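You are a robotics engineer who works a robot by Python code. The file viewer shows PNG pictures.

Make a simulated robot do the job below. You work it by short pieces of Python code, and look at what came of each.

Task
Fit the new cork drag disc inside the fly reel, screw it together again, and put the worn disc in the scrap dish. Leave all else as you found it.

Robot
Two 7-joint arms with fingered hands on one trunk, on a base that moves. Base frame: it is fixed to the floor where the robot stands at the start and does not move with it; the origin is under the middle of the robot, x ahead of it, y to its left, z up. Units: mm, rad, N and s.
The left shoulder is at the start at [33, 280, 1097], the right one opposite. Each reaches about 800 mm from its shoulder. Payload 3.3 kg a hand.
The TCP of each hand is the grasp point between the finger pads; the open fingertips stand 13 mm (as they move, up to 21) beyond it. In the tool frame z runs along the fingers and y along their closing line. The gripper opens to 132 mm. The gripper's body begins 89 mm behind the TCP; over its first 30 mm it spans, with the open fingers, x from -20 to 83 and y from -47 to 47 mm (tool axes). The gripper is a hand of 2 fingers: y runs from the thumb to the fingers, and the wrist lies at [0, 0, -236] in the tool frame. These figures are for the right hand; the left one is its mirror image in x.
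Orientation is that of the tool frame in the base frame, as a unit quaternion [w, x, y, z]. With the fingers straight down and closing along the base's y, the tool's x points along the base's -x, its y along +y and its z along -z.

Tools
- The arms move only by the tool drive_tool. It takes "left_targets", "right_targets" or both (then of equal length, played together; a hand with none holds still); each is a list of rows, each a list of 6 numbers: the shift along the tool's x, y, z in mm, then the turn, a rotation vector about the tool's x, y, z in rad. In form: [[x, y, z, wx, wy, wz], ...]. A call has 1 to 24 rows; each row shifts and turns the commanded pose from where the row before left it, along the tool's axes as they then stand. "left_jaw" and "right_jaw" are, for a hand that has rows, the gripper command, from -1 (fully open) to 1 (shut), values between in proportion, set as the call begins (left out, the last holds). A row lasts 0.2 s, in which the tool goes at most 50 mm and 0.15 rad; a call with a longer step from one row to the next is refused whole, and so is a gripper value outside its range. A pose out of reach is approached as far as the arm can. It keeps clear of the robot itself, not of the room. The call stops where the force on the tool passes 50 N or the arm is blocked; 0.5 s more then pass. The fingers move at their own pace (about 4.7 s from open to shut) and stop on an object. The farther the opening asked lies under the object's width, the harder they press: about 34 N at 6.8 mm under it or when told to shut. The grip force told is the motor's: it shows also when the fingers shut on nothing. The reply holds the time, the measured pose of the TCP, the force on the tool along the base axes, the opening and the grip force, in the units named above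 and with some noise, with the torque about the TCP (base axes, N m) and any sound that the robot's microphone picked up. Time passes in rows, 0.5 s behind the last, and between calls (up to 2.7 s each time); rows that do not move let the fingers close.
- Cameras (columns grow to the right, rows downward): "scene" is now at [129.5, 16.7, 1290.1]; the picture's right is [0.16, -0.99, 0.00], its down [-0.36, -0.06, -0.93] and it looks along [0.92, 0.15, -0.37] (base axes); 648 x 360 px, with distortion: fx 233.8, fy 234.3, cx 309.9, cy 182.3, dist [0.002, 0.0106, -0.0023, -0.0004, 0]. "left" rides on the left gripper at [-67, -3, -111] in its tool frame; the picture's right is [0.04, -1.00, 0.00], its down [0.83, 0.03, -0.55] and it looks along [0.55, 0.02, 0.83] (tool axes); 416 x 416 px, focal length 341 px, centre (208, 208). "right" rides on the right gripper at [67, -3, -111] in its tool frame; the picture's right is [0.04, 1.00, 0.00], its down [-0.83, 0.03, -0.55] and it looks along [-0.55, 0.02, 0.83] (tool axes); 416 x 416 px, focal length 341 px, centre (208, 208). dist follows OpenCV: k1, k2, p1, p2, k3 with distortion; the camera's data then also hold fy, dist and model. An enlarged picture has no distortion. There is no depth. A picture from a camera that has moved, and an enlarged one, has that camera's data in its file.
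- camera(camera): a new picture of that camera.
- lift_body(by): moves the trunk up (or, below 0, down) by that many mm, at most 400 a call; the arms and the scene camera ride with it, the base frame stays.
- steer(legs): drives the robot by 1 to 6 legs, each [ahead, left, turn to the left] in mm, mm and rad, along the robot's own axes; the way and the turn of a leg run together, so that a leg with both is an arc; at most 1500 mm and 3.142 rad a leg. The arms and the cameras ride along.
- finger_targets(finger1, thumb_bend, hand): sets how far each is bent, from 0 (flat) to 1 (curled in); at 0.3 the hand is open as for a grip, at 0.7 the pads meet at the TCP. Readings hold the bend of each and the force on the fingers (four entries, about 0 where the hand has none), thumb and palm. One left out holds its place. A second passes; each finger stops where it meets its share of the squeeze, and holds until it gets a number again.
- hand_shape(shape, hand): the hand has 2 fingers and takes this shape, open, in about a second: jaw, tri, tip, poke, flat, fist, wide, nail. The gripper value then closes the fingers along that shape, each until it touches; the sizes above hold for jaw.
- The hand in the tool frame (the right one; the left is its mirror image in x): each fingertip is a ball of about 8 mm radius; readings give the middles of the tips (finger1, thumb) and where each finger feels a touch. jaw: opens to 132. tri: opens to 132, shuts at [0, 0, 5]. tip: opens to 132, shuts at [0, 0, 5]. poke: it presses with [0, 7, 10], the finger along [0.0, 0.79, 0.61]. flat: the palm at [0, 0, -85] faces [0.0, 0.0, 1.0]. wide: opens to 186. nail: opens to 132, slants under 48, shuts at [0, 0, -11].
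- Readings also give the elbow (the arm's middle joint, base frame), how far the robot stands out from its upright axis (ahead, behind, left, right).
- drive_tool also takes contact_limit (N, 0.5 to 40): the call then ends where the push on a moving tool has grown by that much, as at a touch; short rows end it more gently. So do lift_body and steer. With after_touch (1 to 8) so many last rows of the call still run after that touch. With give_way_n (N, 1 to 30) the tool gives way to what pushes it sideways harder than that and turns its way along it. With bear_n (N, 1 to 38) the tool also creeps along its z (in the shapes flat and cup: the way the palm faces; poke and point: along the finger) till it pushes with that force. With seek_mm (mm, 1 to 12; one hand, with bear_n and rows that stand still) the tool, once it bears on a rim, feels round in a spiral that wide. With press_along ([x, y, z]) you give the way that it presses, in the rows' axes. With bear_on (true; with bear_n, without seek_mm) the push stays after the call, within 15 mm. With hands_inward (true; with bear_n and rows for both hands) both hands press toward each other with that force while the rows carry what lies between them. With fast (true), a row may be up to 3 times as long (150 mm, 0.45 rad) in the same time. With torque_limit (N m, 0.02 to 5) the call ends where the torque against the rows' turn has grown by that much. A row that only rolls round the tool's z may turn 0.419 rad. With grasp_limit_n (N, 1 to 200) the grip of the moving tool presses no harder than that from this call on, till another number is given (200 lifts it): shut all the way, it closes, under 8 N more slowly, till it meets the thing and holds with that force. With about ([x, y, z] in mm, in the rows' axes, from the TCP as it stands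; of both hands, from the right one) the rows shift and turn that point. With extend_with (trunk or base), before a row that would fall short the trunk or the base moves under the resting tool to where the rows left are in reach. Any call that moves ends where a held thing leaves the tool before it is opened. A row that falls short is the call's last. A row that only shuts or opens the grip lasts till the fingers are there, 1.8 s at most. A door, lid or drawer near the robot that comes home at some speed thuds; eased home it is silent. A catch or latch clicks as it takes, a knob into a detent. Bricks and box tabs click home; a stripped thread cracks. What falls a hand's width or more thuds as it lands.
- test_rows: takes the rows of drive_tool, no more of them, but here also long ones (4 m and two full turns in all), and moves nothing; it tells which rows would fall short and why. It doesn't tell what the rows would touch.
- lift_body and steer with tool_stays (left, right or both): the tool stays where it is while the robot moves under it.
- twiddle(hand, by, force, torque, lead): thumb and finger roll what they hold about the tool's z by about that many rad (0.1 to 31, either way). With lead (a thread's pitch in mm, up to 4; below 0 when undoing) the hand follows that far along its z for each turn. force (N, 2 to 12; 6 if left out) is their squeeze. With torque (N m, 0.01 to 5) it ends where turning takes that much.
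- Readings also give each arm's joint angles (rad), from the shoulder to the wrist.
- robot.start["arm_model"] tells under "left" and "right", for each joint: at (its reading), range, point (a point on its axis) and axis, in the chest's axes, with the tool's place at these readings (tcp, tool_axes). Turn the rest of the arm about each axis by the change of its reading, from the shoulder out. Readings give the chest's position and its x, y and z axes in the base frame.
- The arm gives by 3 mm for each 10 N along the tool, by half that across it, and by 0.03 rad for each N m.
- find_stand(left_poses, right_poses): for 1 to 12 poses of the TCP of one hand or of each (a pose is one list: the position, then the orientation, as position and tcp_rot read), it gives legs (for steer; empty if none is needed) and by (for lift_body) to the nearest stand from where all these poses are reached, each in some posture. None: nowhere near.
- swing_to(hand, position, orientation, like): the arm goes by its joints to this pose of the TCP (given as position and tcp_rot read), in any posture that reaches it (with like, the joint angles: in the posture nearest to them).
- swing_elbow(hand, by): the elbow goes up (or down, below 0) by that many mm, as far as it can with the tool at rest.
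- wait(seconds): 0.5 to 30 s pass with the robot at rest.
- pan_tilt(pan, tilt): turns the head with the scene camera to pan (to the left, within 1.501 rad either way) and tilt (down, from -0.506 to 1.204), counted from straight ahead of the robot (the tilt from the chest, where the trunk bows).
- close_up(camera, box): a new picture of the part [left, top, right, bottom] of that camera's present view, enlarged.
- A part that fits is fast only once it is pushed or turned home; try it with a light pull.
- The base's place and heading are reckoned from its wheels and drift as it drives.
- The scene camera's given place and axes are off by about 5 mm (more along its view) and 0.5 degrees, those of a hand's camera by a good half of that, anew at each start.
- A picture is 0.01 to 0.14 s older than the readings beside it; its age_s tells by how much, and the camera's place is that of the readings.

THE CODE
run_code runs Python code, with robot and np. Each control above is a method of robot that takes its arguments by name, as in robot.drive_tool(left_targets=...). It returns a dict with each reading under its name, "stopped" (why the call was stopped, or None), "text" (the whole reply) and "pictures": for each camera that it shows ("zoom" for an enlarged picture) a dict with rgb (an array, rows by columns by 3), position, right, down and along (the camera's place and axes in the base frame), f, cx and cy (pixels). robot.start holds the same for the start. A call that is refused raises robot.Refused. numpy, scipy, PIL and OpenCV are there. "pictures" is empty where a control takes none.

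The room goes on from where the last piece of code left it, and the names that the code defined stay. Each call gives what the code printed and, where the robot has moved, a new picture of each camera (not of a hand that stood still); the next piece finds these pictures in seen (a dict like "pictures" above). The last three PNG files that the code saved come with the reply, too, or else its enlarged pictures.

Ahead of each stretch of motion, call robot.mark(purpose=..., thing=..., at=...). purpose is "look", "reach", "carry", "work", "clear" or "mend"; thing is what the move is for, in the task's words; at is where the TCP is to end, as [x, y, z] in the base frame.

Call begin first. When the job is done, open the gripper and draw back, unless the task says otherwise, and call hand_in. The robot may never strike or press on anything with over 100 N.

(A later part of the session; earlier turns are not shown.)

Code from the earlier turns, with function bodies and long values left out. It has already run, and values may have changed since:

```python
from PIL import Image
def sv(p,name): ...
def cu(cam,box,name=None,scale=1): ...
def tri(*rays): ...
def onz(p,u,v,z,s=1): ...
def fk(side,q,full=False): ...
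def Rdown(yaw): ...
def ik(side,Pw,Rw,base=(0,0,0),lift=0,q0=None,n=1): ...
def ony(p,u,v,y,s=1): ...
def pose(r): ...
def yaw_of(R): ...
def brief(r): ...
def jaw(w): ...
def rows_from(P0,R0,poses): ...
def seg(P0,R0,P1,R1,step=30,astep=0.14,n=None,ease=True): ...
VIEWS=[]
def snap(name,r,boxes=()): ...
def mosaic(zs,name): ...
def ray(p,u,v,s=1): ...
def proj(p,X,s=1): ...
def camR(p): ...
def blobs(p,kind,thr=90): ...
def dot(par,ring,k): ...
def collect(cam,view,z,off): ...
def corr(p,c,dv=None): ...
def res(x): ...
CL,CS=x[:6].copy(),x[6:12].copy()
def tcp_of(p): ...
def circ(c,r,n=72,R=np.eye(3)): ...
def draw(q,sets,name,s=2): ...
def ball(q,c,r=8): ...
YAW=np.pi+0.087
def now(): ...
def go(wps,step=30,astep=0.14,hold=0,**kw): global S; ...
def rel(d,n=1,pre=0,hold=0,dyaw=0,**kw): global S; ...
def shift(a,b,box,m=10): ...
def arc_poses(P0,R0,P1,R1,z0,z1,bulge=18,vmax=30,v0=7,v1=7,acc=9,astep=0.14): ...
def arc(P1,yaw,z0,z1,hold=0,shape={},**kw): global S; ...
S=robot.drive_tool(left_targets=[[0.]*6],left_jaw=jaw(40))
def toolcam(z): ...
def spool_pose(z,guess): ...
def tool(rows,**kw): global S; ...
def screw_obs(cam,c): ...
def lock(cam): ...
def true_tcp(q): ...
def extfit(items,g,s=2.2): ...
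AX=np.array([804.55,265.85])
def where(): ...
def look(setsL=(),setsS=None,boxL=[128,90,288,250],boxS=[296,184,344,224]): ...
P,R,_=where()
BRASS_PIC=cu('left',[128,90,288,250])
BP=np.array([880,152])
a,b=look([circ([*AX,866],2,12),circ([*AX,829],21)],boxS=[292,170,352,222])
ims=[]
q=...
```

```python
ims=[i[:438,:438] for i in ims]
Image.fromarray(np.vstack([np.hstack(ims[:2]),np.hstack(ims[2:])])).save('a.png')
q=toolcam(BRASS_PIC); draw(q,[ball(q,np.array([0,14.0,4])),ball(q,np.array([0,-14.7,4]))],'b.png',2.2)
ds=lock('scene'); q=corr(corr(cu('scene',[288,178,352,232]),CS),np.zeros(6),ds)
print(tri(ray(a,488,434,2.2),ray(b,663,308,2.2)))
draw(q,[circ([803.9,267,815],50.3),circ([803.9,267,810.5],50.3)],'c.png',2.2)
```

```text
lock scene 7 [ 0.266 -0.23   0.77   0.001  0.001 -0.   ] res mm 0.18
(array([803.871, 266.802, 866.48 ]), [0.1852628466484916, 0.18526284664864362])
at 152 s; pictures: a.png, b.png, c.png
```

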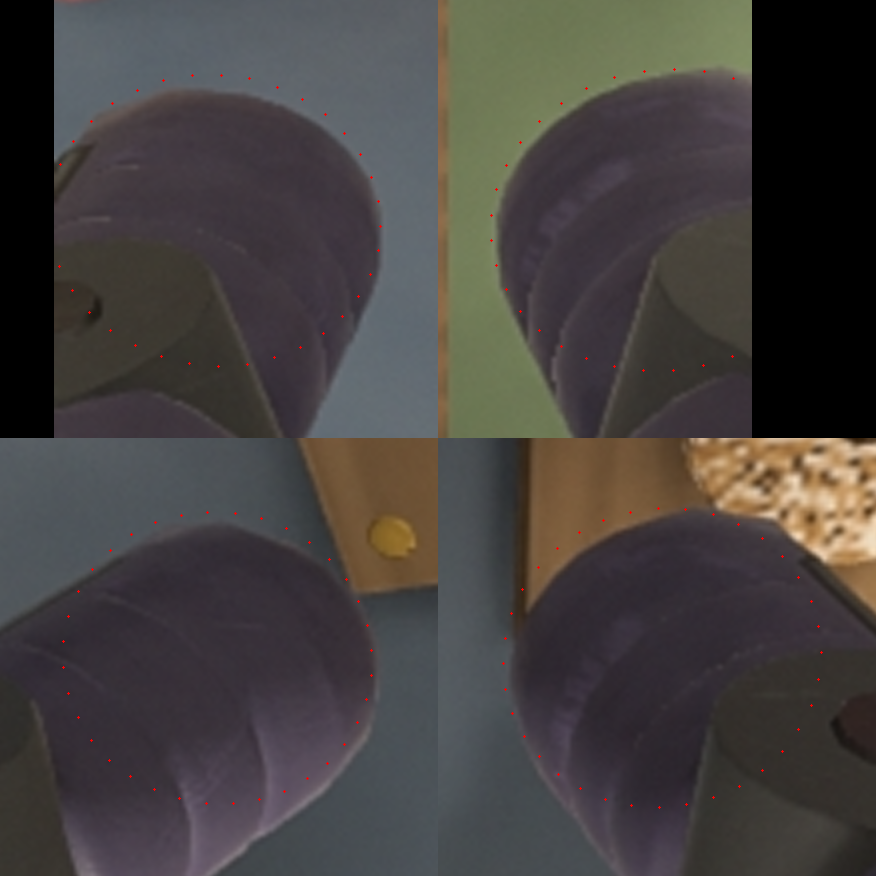

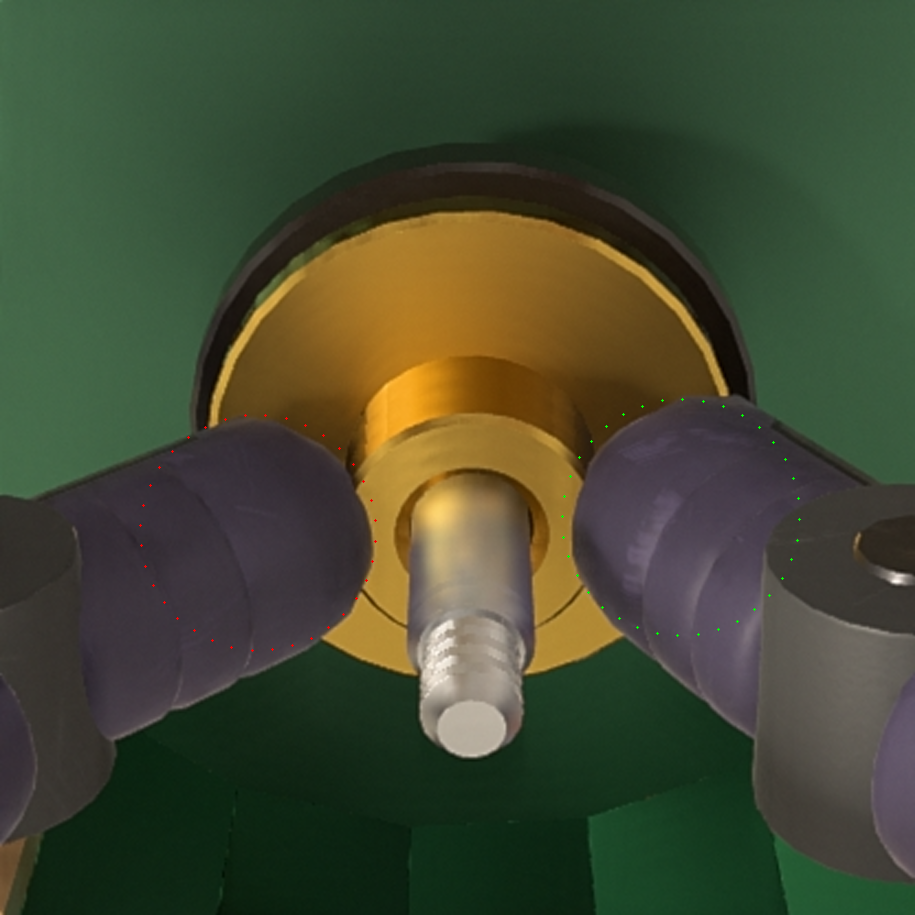

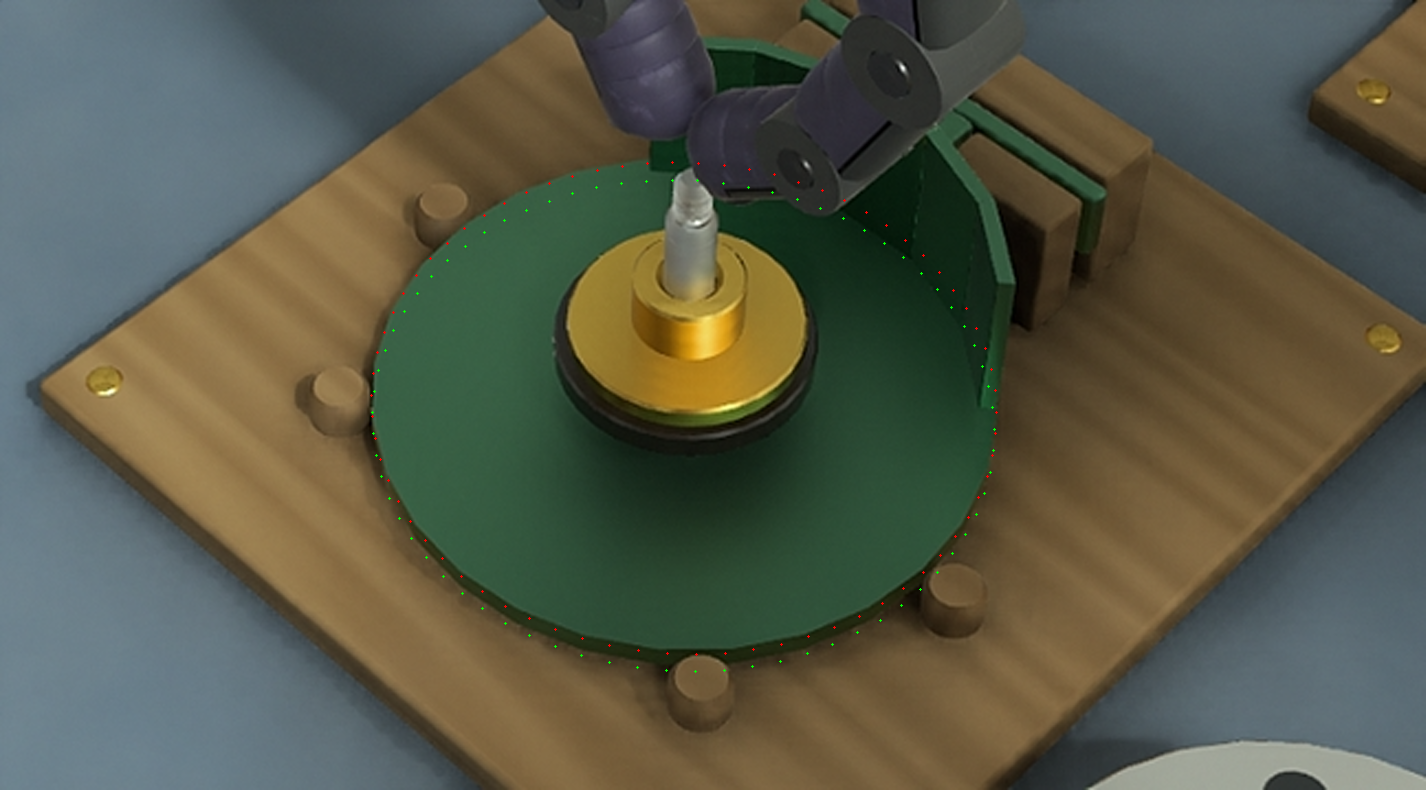

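```python
AX=np.array([803.9,267.0])
robot.mark(purpose='mend',thing='brass pressure plate of the fly reel',at=[*AX,844])
tool([[0,0,0]],left_jaw=jaw(24))
P=true_tcp(a)[0]+[0,0.3,0]
P0,R0=now(); R0=Rdown(yaw_of(R0)); d=np.r_[AX-[0.3,0],851]-P
poses=seg(P0,R0,P0+[d[0],d[1],-15],R0,n=3,ease=False); poses+=seg(poses[-1][0],R0,P0+d,R0,n=4,ease=False); poses+=seg(poses[-1][0],R0,P0+d-[0,0,8.5],R0,n=7,ease=False)
tool(rows_from(P0,R0,poses),contact_limit=3)
a,b=look([circ([*AX,843],9),circ([*AX,833],19)])
```

```text
t 152.9 P [805.  266.1 881.2] yaw 3.226 z [-0.     0.004 -1.   ] F [-0.4, -0.2, 0.8] M [-0.01, 0.0, -0.02] w 23.6 g 0.1 stop None
   tips [[-0.1, 19.4, 4.0], [0.1, -20.8, 5.1]] q [2.484, 0.986, -2.224, 2.37, -1.326, 0.365, 1.501] elbow [704.4, 440.9, 1220.5] chest [489.0, -42.7, 1098.6]
   extra {'left_mean force': [-0.19, 0.11, -0.38], 'right_mean force': [0.23, -0.15, -0.04], "left joints allow a turn about the tool's z of": [4.363, -1.396]}
   now [804.98  264.973 882.874] yaw 3.230 [ 0.003  0.005 -1.   ]
t 156.5 P [803.8 267.9 843.3] yaw 3.226 z [-0.     0.004 -1.   ] F [0.3, 0.1, 1.8] M [0.0, 0.01, 0.01] w 25.2 g 0.0 stop stopped in row 14 (left hand): the force on the tool changed by as much as was asked; the commanded pose now lies on the row's line, as far along as the tool got
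   tips [[-0.1, 19.4, 4.0], [0.1, -20.8, 5.1]] q [2.358, 0.998, -2.255, 2.377, -1.278, 0.22, 1.501] elbow [714.3, 443.0, 1201.0] chest [489.0, -42.7, 1098.6]
   extra {'left_touch': [[-0.8, 18.1, 12.1], None], "left joints allow a turn about the tool's z of": [4.363, -1.396], 'stopped in row 14 (left hand)': "the force on the tool changed by as much as was asked; the commanded pose now lies on the row's line, as far along as the tool got"}
   now [803.879 266.216 844.014] yaw 3.229 [ 0.002  0.005 -1.   ]
lock left 4 [-0.19   1.003  0.801 -0.001  0.     0.   ] res mm 0.11
   true [803.663 267.114 844.797] [ 0.002  0.004 -1.   ]
lock scene 6 [-0.051 -0.088  0.424  0.001  0.    -0.001] res mm 0.22
at 156 s; pictures: scene, left, a.png, b.png
```

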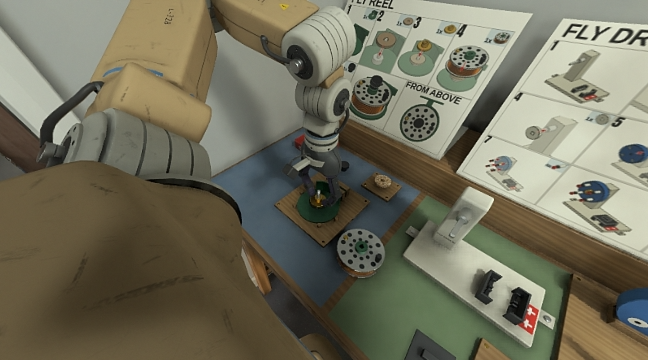

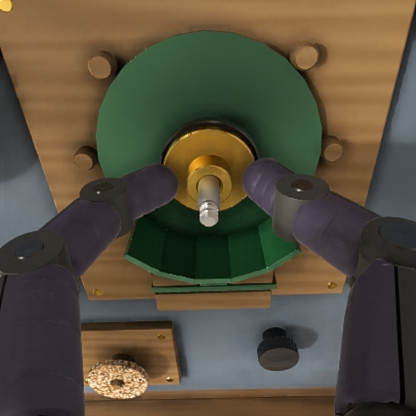

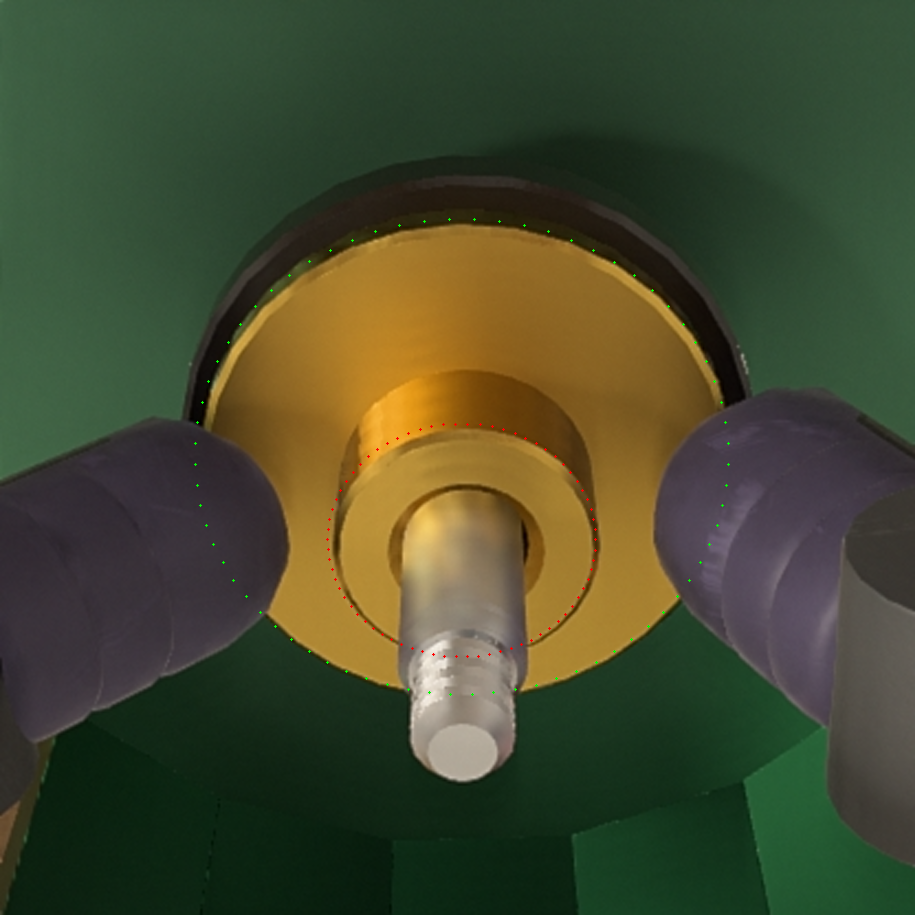

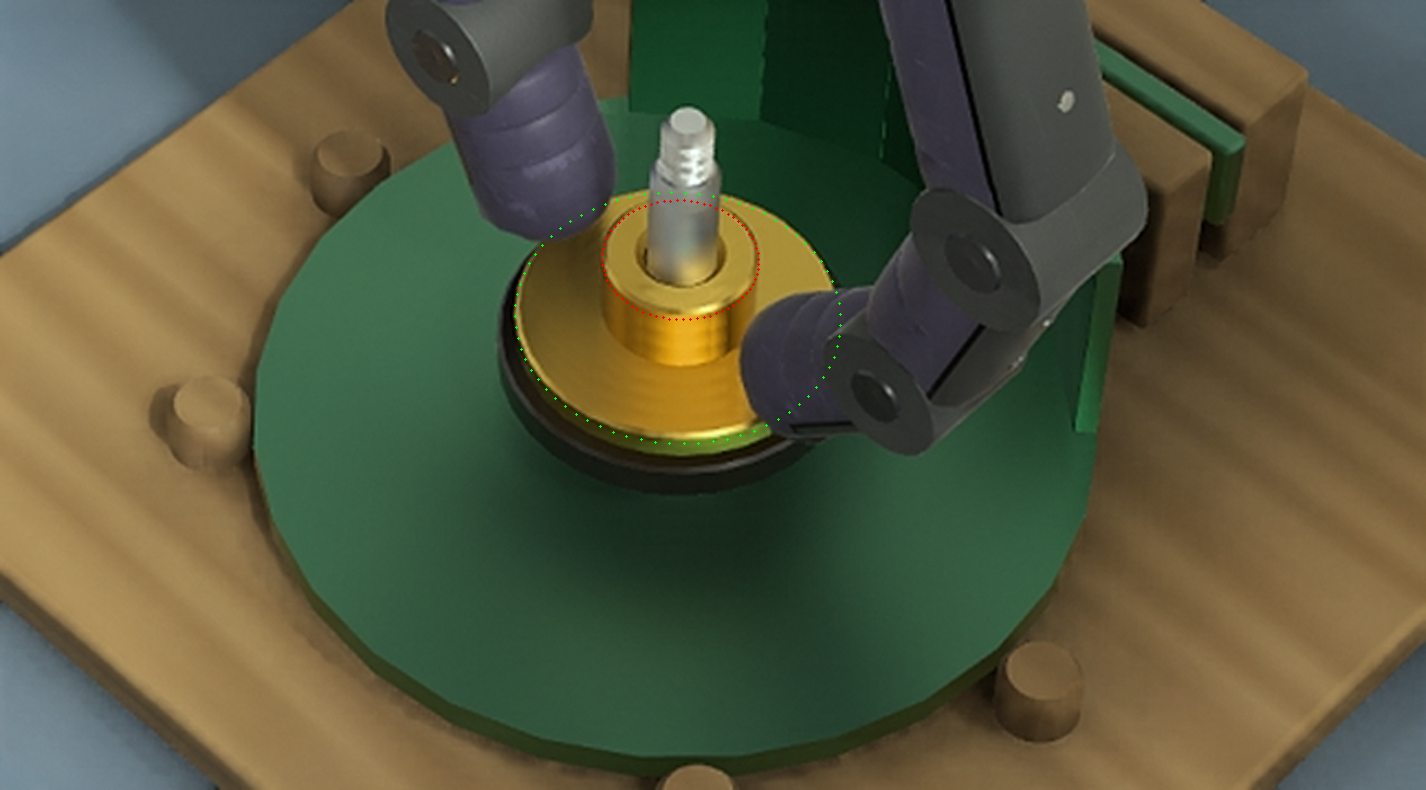

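```python
tool([[0,0,0.5],[0,0,0],[0,0,0],[0,0,0]],left_jaw=1,grasp_limit_n=9)
a,b=look([circ([*AX,843],9),circ([*AX,833],19)])
```

```text
t 158.1 P [803.7 267.6 843.7] yaw 3.226 z [-0.     0.004 -1.   ] F [0.9, 0.1, 3.2] M [-0.05, -0.02, -0.01] w 19.5 g 8.5 stop None
   tips [[0.0, 20.0, 5.6], [-1.0, -17.2, 4.7]] q [2.36, 1.0, -2.253, 2.377, -1.278, 0.22, 1.501] elbow [714.3, 443.0, 1201.0] chest [489.0, -42.9, 1098.7]
   extra {'left_mean force': [0.03, -0.67, 2.59], 'left_touch': [[1.7, 17.8, 13.9], [-0.7, -17.5, 12.8]], 'right_mean force': [0.07, 0.21, -0.03], "left joints allow a turn about the tool's z of": [4.363, -1.396]}
   now [803.81  265.901 844.43 ] yaw 3.229 [ 0.002  0.004 -1.   ]
lock left 4 [-0.206  0.87   0.604 -0.001  0.    -0.   ] res mm 0.10
   true [803.583 266.612 845.017] [ 0.002  0.003 -1.   ]
lock scene 6 [ 0.371 -0.055  0.852  0.001  0.001 -0.   ] res mm 0.22
at 158 s; pictures: scene, left, a.png, b.png
```

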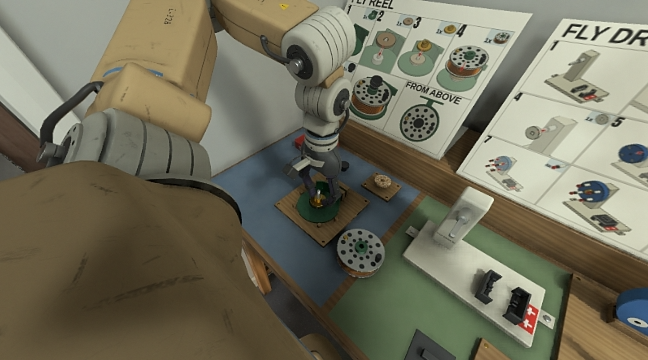

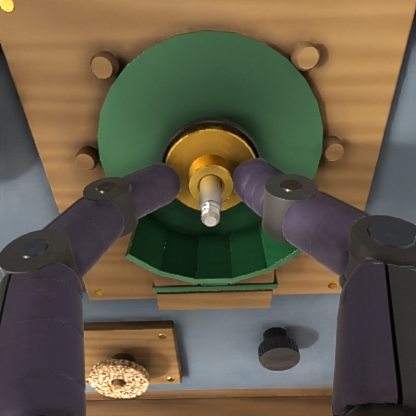

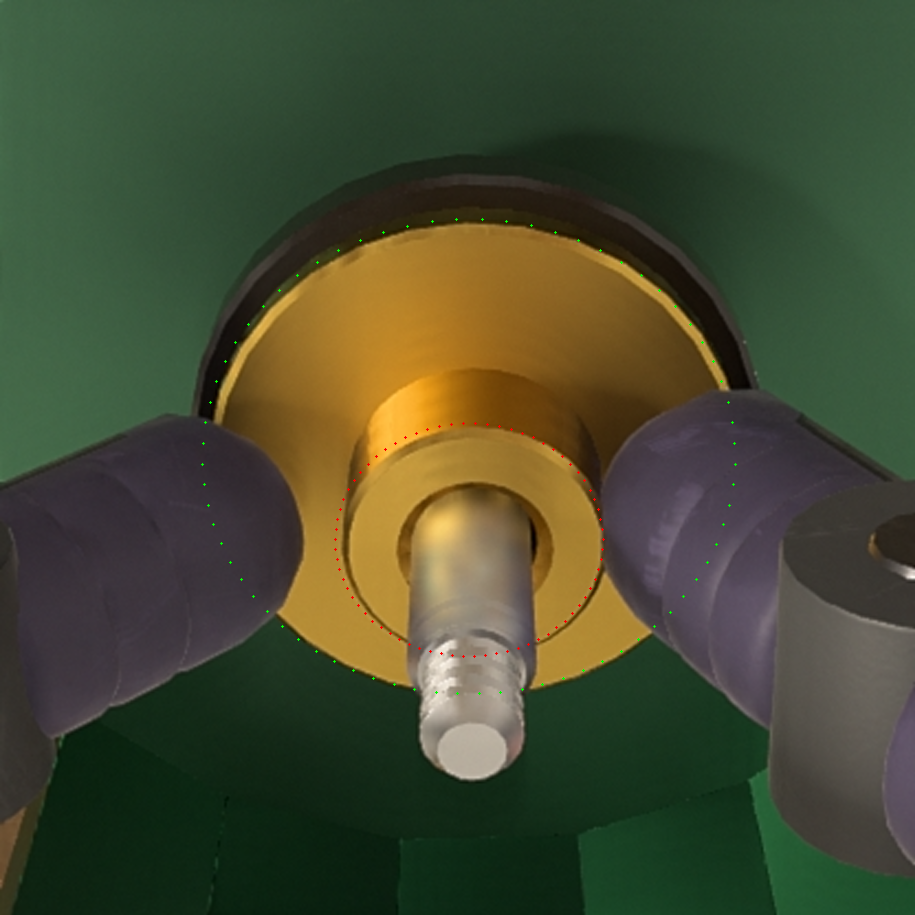

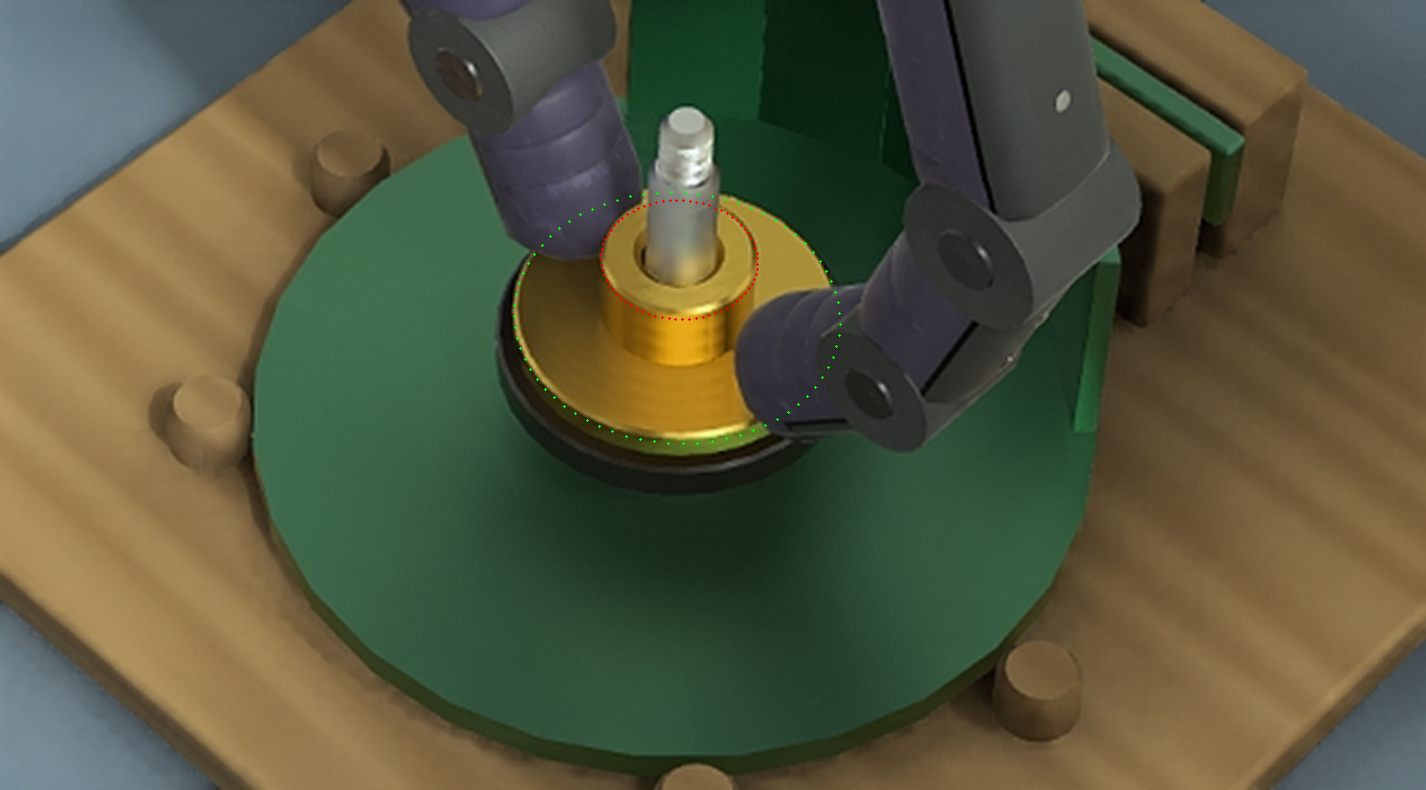

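```python
print(S['left_finger forces'],S['left_bend'])
tool([[0,0,0]]*2,left_jaw=1,grasp_limit_n=15); print(S['left_finger forces'],S['left_bend'])
a,b=look([circ([*AX,843],9),circ([*AX,833],19)])
```

```text
[9.3, 0.0, 0.0, 0.0, 7.8, 0.0] [0.63, 0.65]
t 158.5 P [803.7 267.6 843.7] yaw 3.226 z [-0.     0.004 -1.   ] F [-0.1, -0.4, 1.5] M [-0.07, -0.03, 0.0] w 19.6 g 15.4 stop None
   tips [[0.0, 20.0, 5.6], [-1.0, -17.2, 4.7]] q [2.36, 1.0, -2.253, 2.377, -1.278, 0.22, 1.501] elbow [714.3, 443.0, 1201.0] chest [489.0, -42.9, 1098.7]
   extra {'left_mean force': [0.53, -0.93, 2.61], 'left_touch': [[2.6, 18.4, 14.1], [-0.9, -18.1, 14.1]], 'right_mean force': [-0.31, -0.1, -0.19], "left joints allow a turn about the tool's z of": [4.363, -1.396]}
   now [803.802 265.998 844.425] yaw 3.229 [ 0.002  0.004 -1.   ]
[14.4, 0.1, 0.0, 0.0, 12.9, 0.1] [0.63, 0.65]
lock left 4 [-0.244  0.842  0.597 -0.001  0.    -0.   ] res mm 0.10
   true [803.54  266.684 845.008] [ 0.002  0.003 -1.   ]
lock scene 7 [ 0.374 -0.372  1.     0.001  0.002  0.   ] res mm 0.22
at 159 s; pictures: scene, a.png, b.png
```

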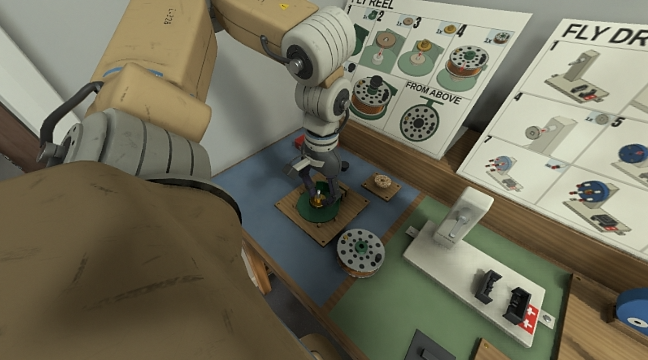

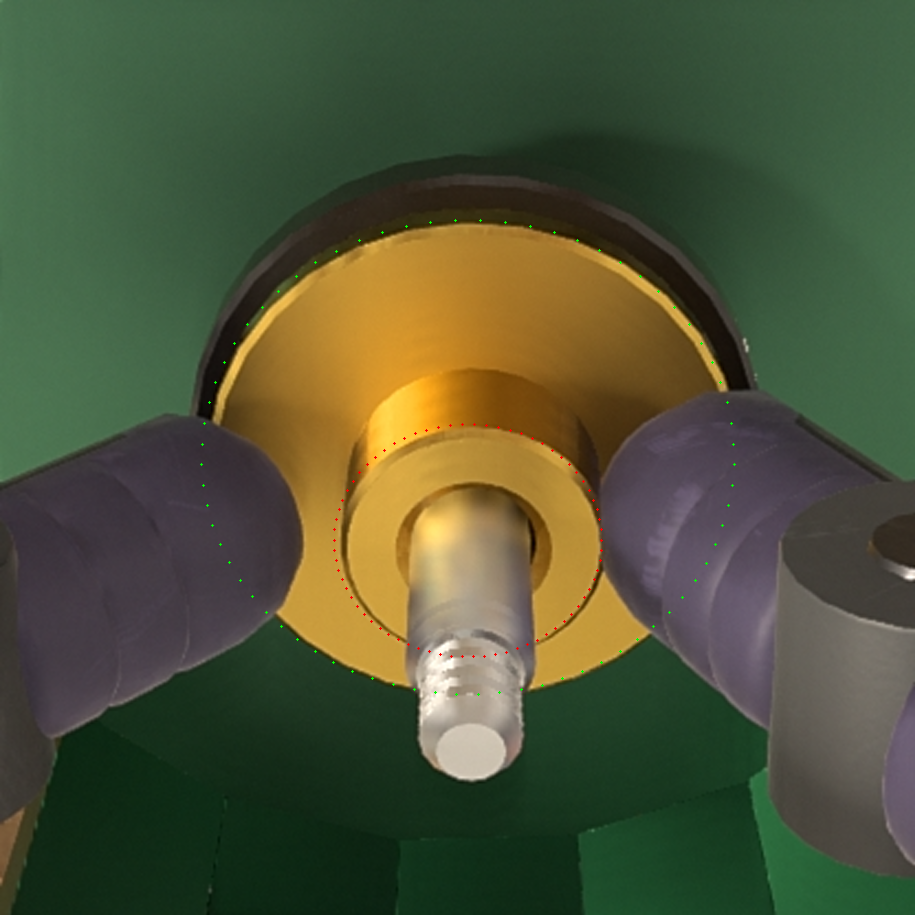

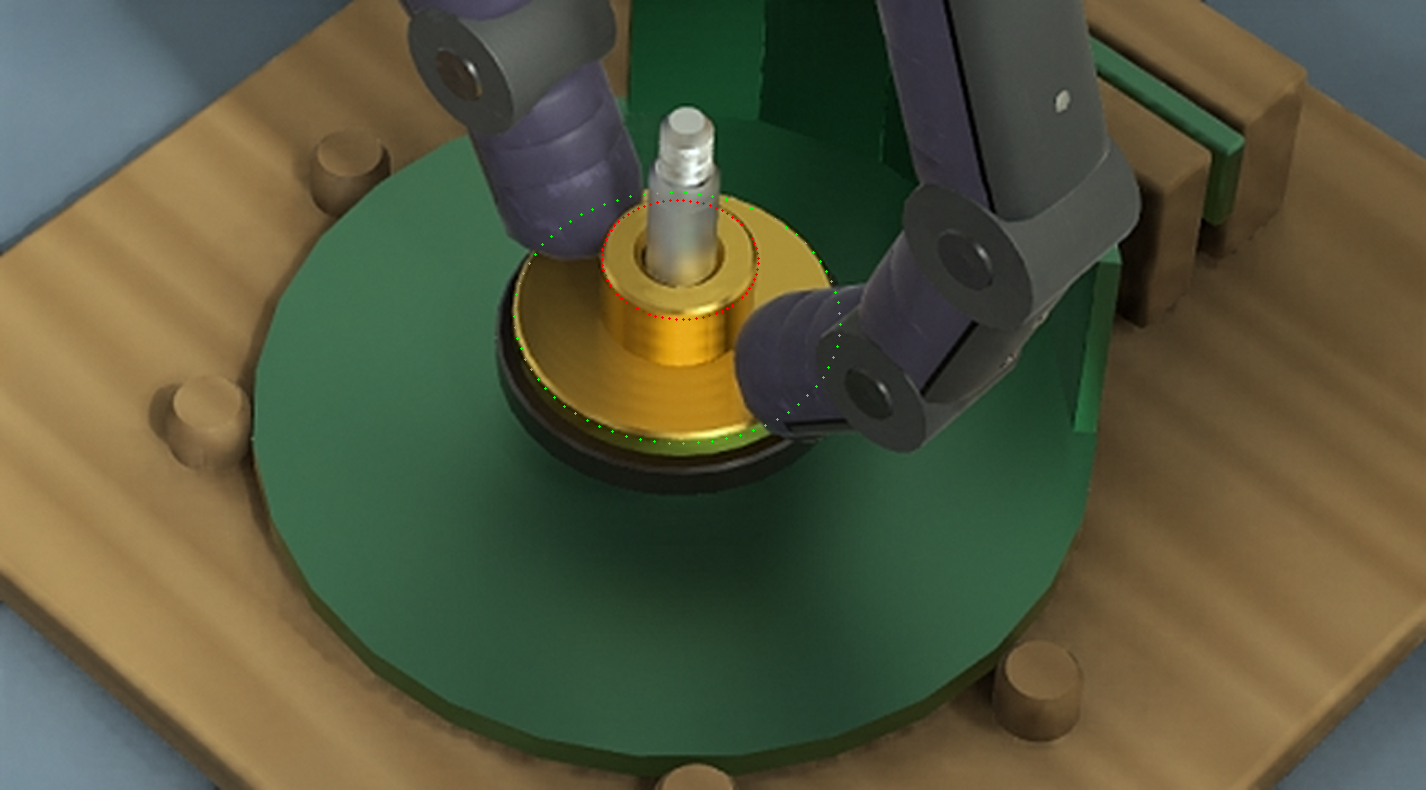

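```python
BRASS_SEAT=true_tcp(a)[0]; BRASS_PIC=cu('left',[128,90,288,250])
robot.mark(purpose='carry',thing='brass pressure plate of the fly reel',at=[*BP,818])
rel([0.2,0.4,10],n=3,contact_limit=7); print(S['left_finger forces'])
a,b=look([circ([*AX,853],9),circ([*AX,843],19)])
```

```text
t 159.6 P [802.9 267.1 851.4] yaw 3.226 z [-0.     0.004 -1.   ] F [0.6, -1.4, -0.9] M [-0.04, -0.01, -0.01] w 19.6 g 14.9 stop None
   tips [[0.4, 18.9, 6.3], [-1.0, -17.2, 4.7]] q [2.386, 1.004, -2.241, 2.379, -1.297, 0.253, 1.499] elbow [712.2, 442.6, 1206.1] chest [489.1, -42.8, 1098.6]
   extra {'left_touch': [[2.7, 17.6, 13.8], [-0.9, -17.8, 14.0]], "left joints allow a turn about the tool's z of": [4.363, -1.396]}
   now [804.69  268.128 854.353] yaw 3.227 [ 0.001  0.004 -1.   ]
[14.2, 0.0, 0.1, 0.0, 12.5, 0.0]
lock left 4 [-0.75  -0.418 -0.222 -0.003  0.001  0.   ] res mm 0.13
   true [803.868 267.413 854.083] [ 0.     0.001 -1.   ]
lock scene 8 [ 0.376 -0.053  0.923  0.     0.001  0.   ] res mm 0.18
at 160 s; pictures: scene, left, a.png, b.png
```

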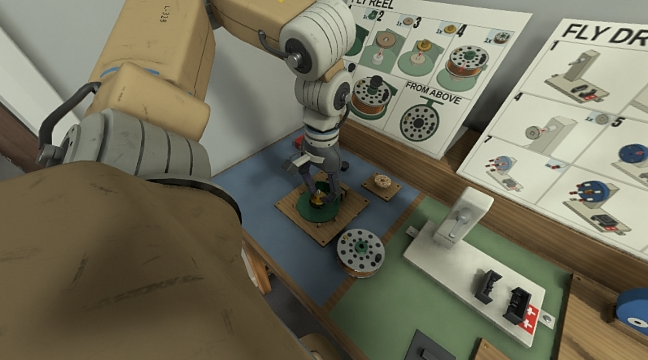

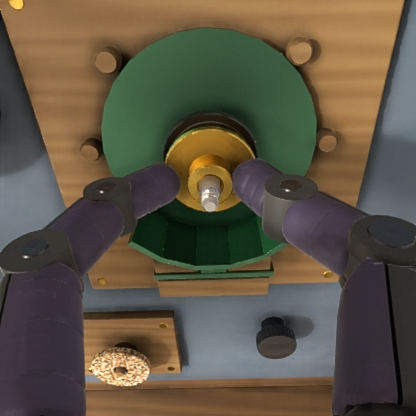

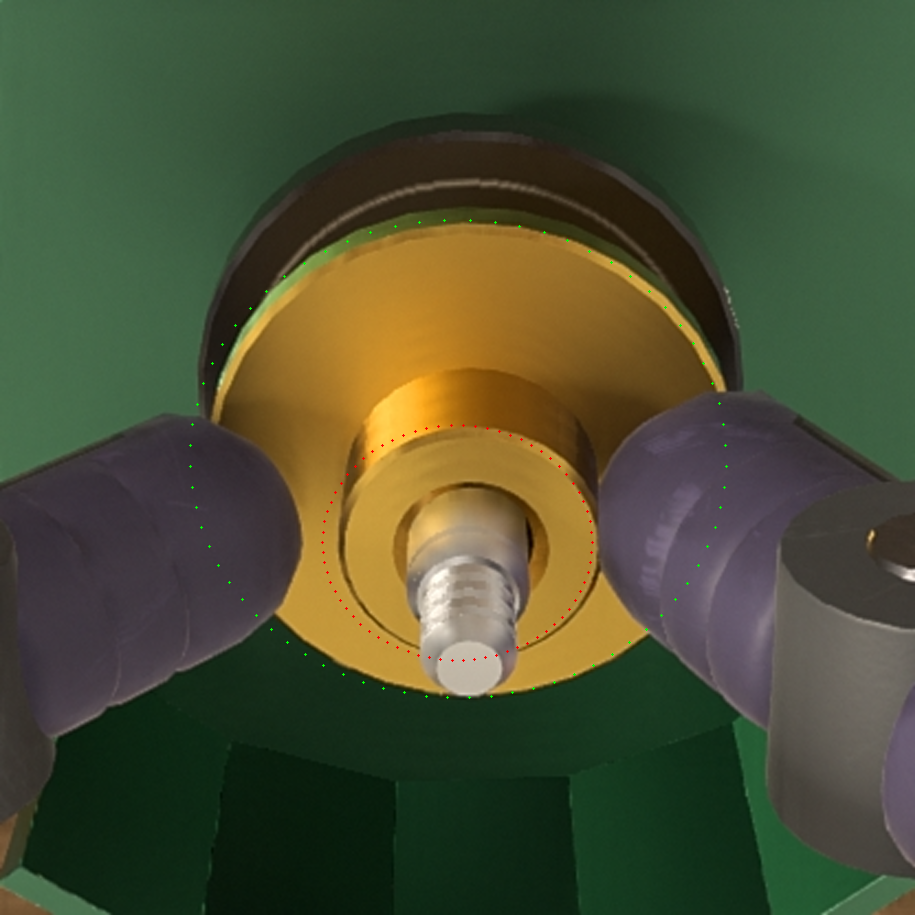

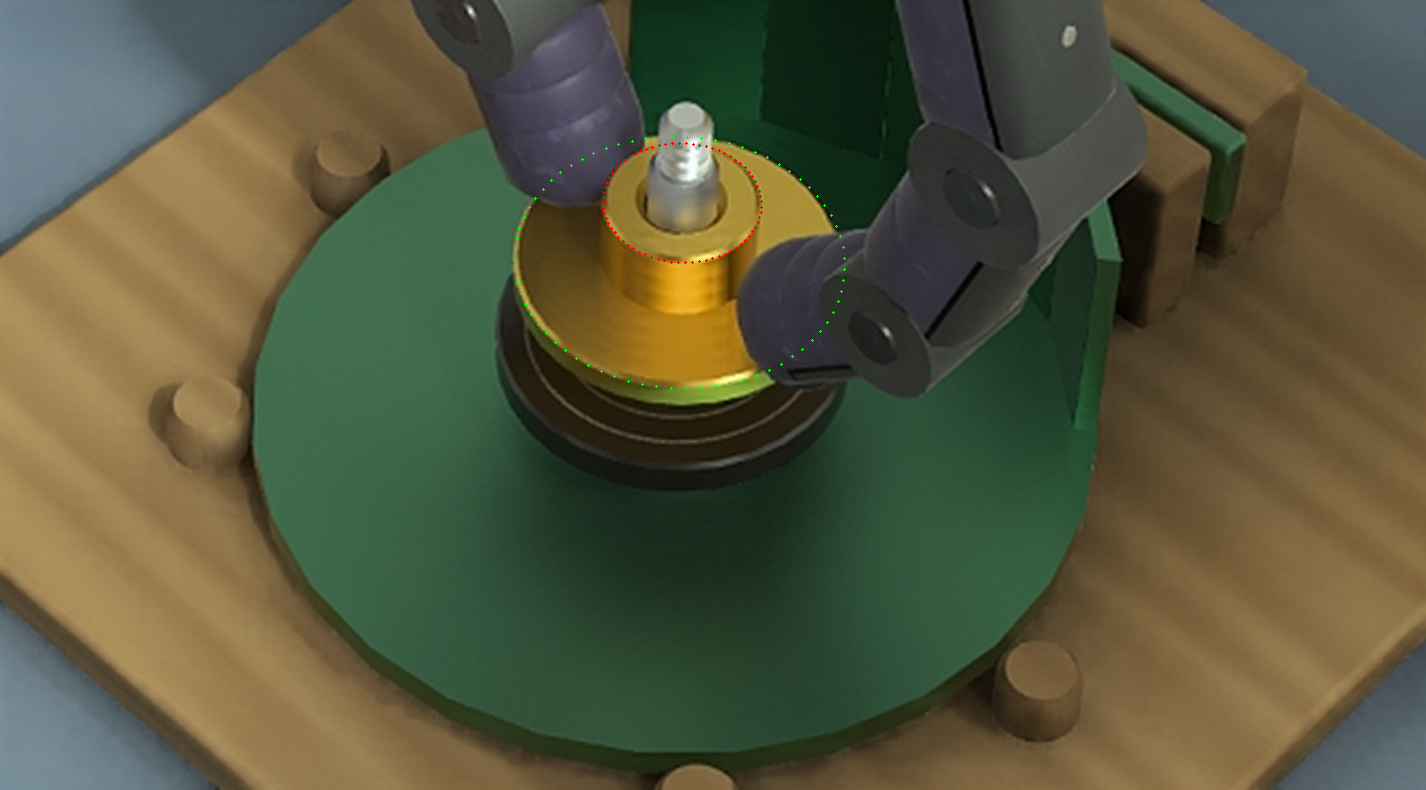

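```python
P0,R0=now(); R0=Rdown(yaw_of(R0))
poses=[(P0+[0.2,-1.3,1.5],R0)]+seg(P0+[0.2,-1.3,1.5],R0,P0+[0.2,-1.3,36],R0,n=8,ease=False)
tool(rows_from(P0,R0,poses),contact_limit=4); print(S['left_finger forces'])
a,b=look([circ([*AX,866],2,12),circ([*AX,829],21),circ([*AX,815],50.3)],boxL=[108,70,308,270],boxS=[288,174,356,230])
```

```text
t 161.9 P [804.1 265.5 889. ] yaw 3.226 z [-0.     0.004 -1.   ] F [0.3, -0.1, -0.9] M [-0.01, 0.01, -0.07] w 19.6 g 15.2 stop None
   tips [[-0.5, 18.7, 4.4], [-1.0, -17.2, 4.7]] q [2.487, 0.998, -2.182, 2.372, -1.363, 0.393, 1.497] elbow [700.4, 445.3, 1221.2] chest [489.0, -42.7, 1098.6]
   extra {'left_touch': [[2.4, 17.2, 14.0], [-0.7, -17.5, 14.2]], "left joints allow a turn about the tool's z of": [4.363, -1.396]}
   now [804.095 267.026 890.877] yaw 3.227 [ 0.003  0.004 -1.   ]
[13.5, 0.0, 0.0, 0.0, 13.1, 0.0]
lock left 5 [-0.404 -1.056 -0.182 -0.001  0.001  0.003] res mm 0.09
   true [803.626 266.031 890.659] [ 0.002  0.003 -1.   ]
lock scene 8 [ 0.608 -0.259  1.153  0.     0.002  0.   ] res mm 0.19
at 162 s; pictures: scene, left, a.png, b.png
```

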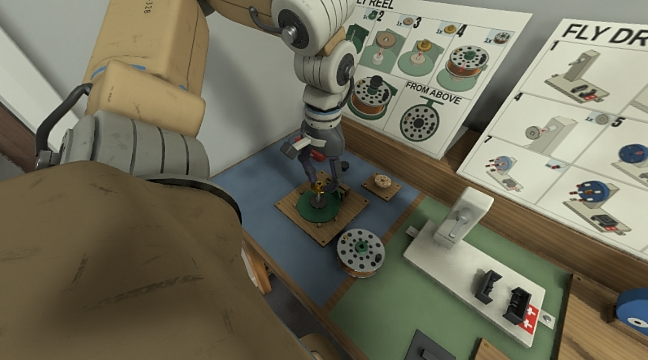

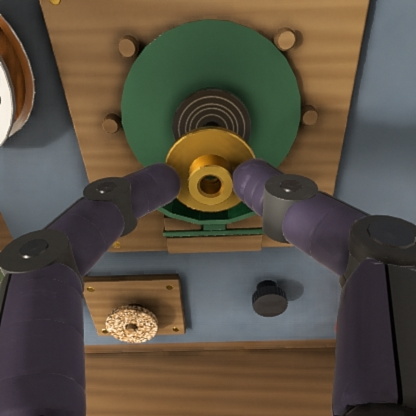

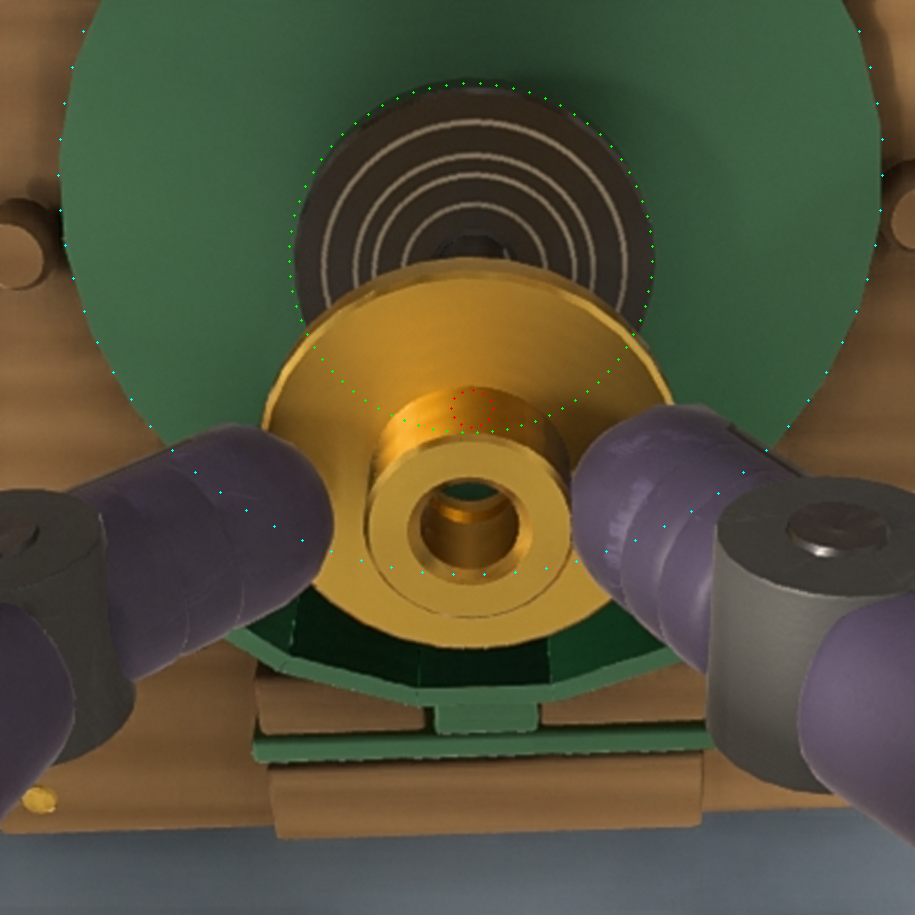

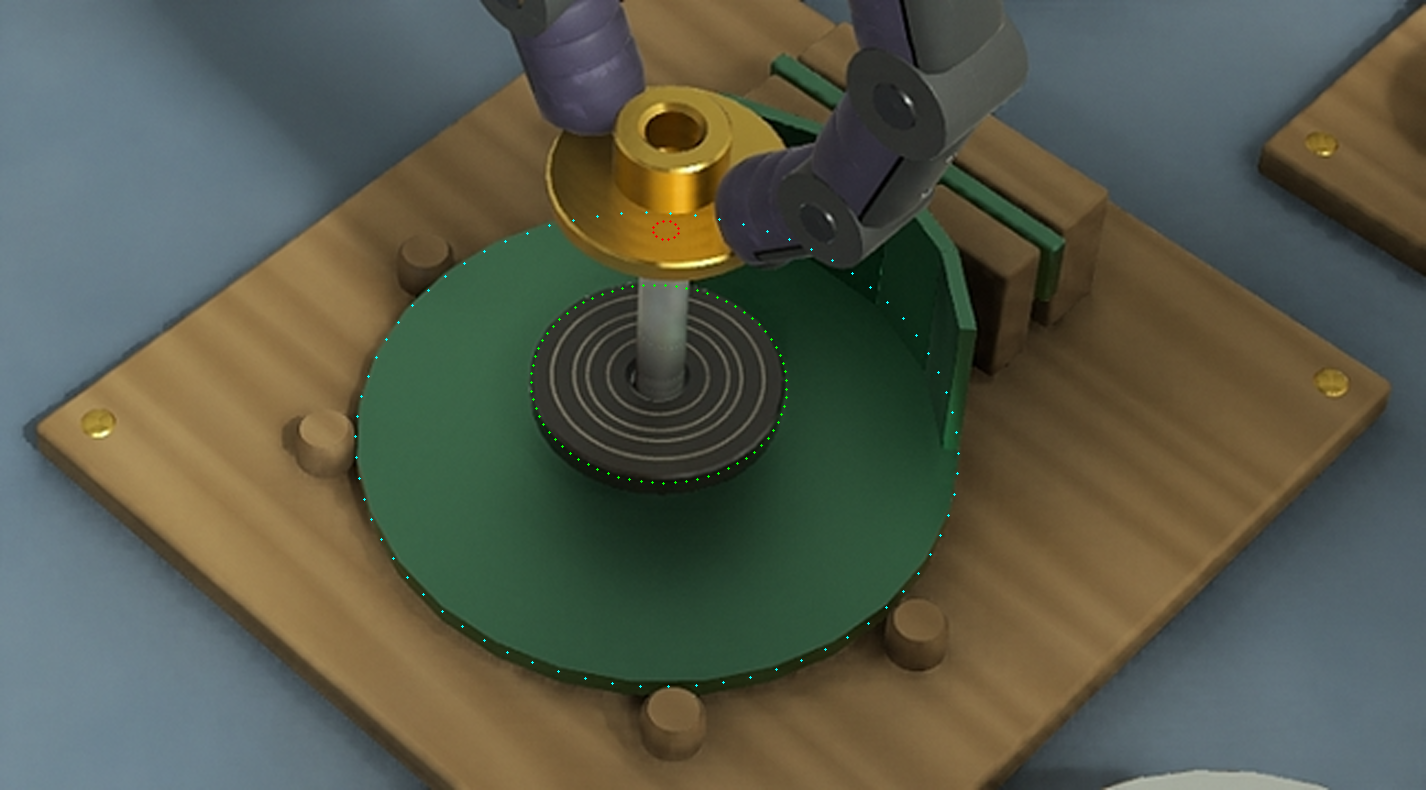

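```python
BP=np.array([882,150])
robot.mark(purpose='carry',thing='brass pressure plate of the fly reel',at=[*BP,818])
arc([*BP,824],YAW,891,858,shape=dict(bulge=6,vmax=24,v0=7,v1=6,acc=6))
tool([[0,0,1.8]]*6,contact_limit=2.5)
a,b=look([circ([*BP,802],19)],boxL=[108,70,308,270],boxS=[352,186,420,242])
```

```text
t 164.8 P [882.5 150.2 821.1] yaw 3.228 z [-0.     0.004 -1.   ] F [0.7, 0.5, -1.0] M [0.01, 0.02, 0.0] w 19.5 g 14.9 stop None
   tips [[-0.5, 18.7, 4.4], [-1.0, -17.2, 4.7]] q [2.1, 0.524, -2.138, 1.951, -1.131, 0.255, 1.59] elbow [800.2, 322.3, 1203.6] chest [489.1, -42.5, 1098.3]
   extra {'left_touch': [[1.3, 18.0, 14.1], [-1.4, -18.7, 14.1]], "left joints allow a turn about the tool's z of": [4.712, -1.396]}
   now [881.83  149.145 822.031] yaw 3.228 [ 0.002  0.001 -1.   ] 12 rows
t 166.3 P [882.5 150.1 816.9] yaw 3.228 z [-0.     0.004 -1.   ] F [-0.7, -0.2, -0.5] M [0.01, 0.01, 0.0] w 19.4 g 15.2 stop stopped in row 5 (left hand): the force on the tool changed by as much as was asked; the commanded pose now lies on the row's line, as far along as the tool got
   tips [[-0.5, 18.7, 4.4], [-1.0, -17.2, 4.7]] q [2.087, 0.524, -2.14, 1.948, -1.127, 0.243, 1.588] elbow [801.1, 322.1, 1200.4] chest [489.1, -42.5, 1098.3]
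   extra {'left_touch': [[1.6, 17.7, 13.6], [-1.5, -18.9, 13.8]], "left joints allow a turn about the tool's z of": [4.712, -1.396], 'stopped in row 5 (left hand)': "the force on the tool changed by as much as was asked; the commanded pose now lies on the row's line, as far along as the tool got"}
   now [882.828 149.174 817.595] yaw 3.228 [ 0.003  0.003 -1.   ]
lock left 2 [-0.019  0.106  0.189  0.    -0.001  0.   ] res mm 0.01
   true [882.867 149.314 817.82 ] [ 0.004  0.003 -1.   ]
lock scene 5 [ 0.202 -0.321  0.666  0.001  0.001 -0.   ] res mm 0.14
at 166 s; pictures: scene, left, a.png, b.png
```

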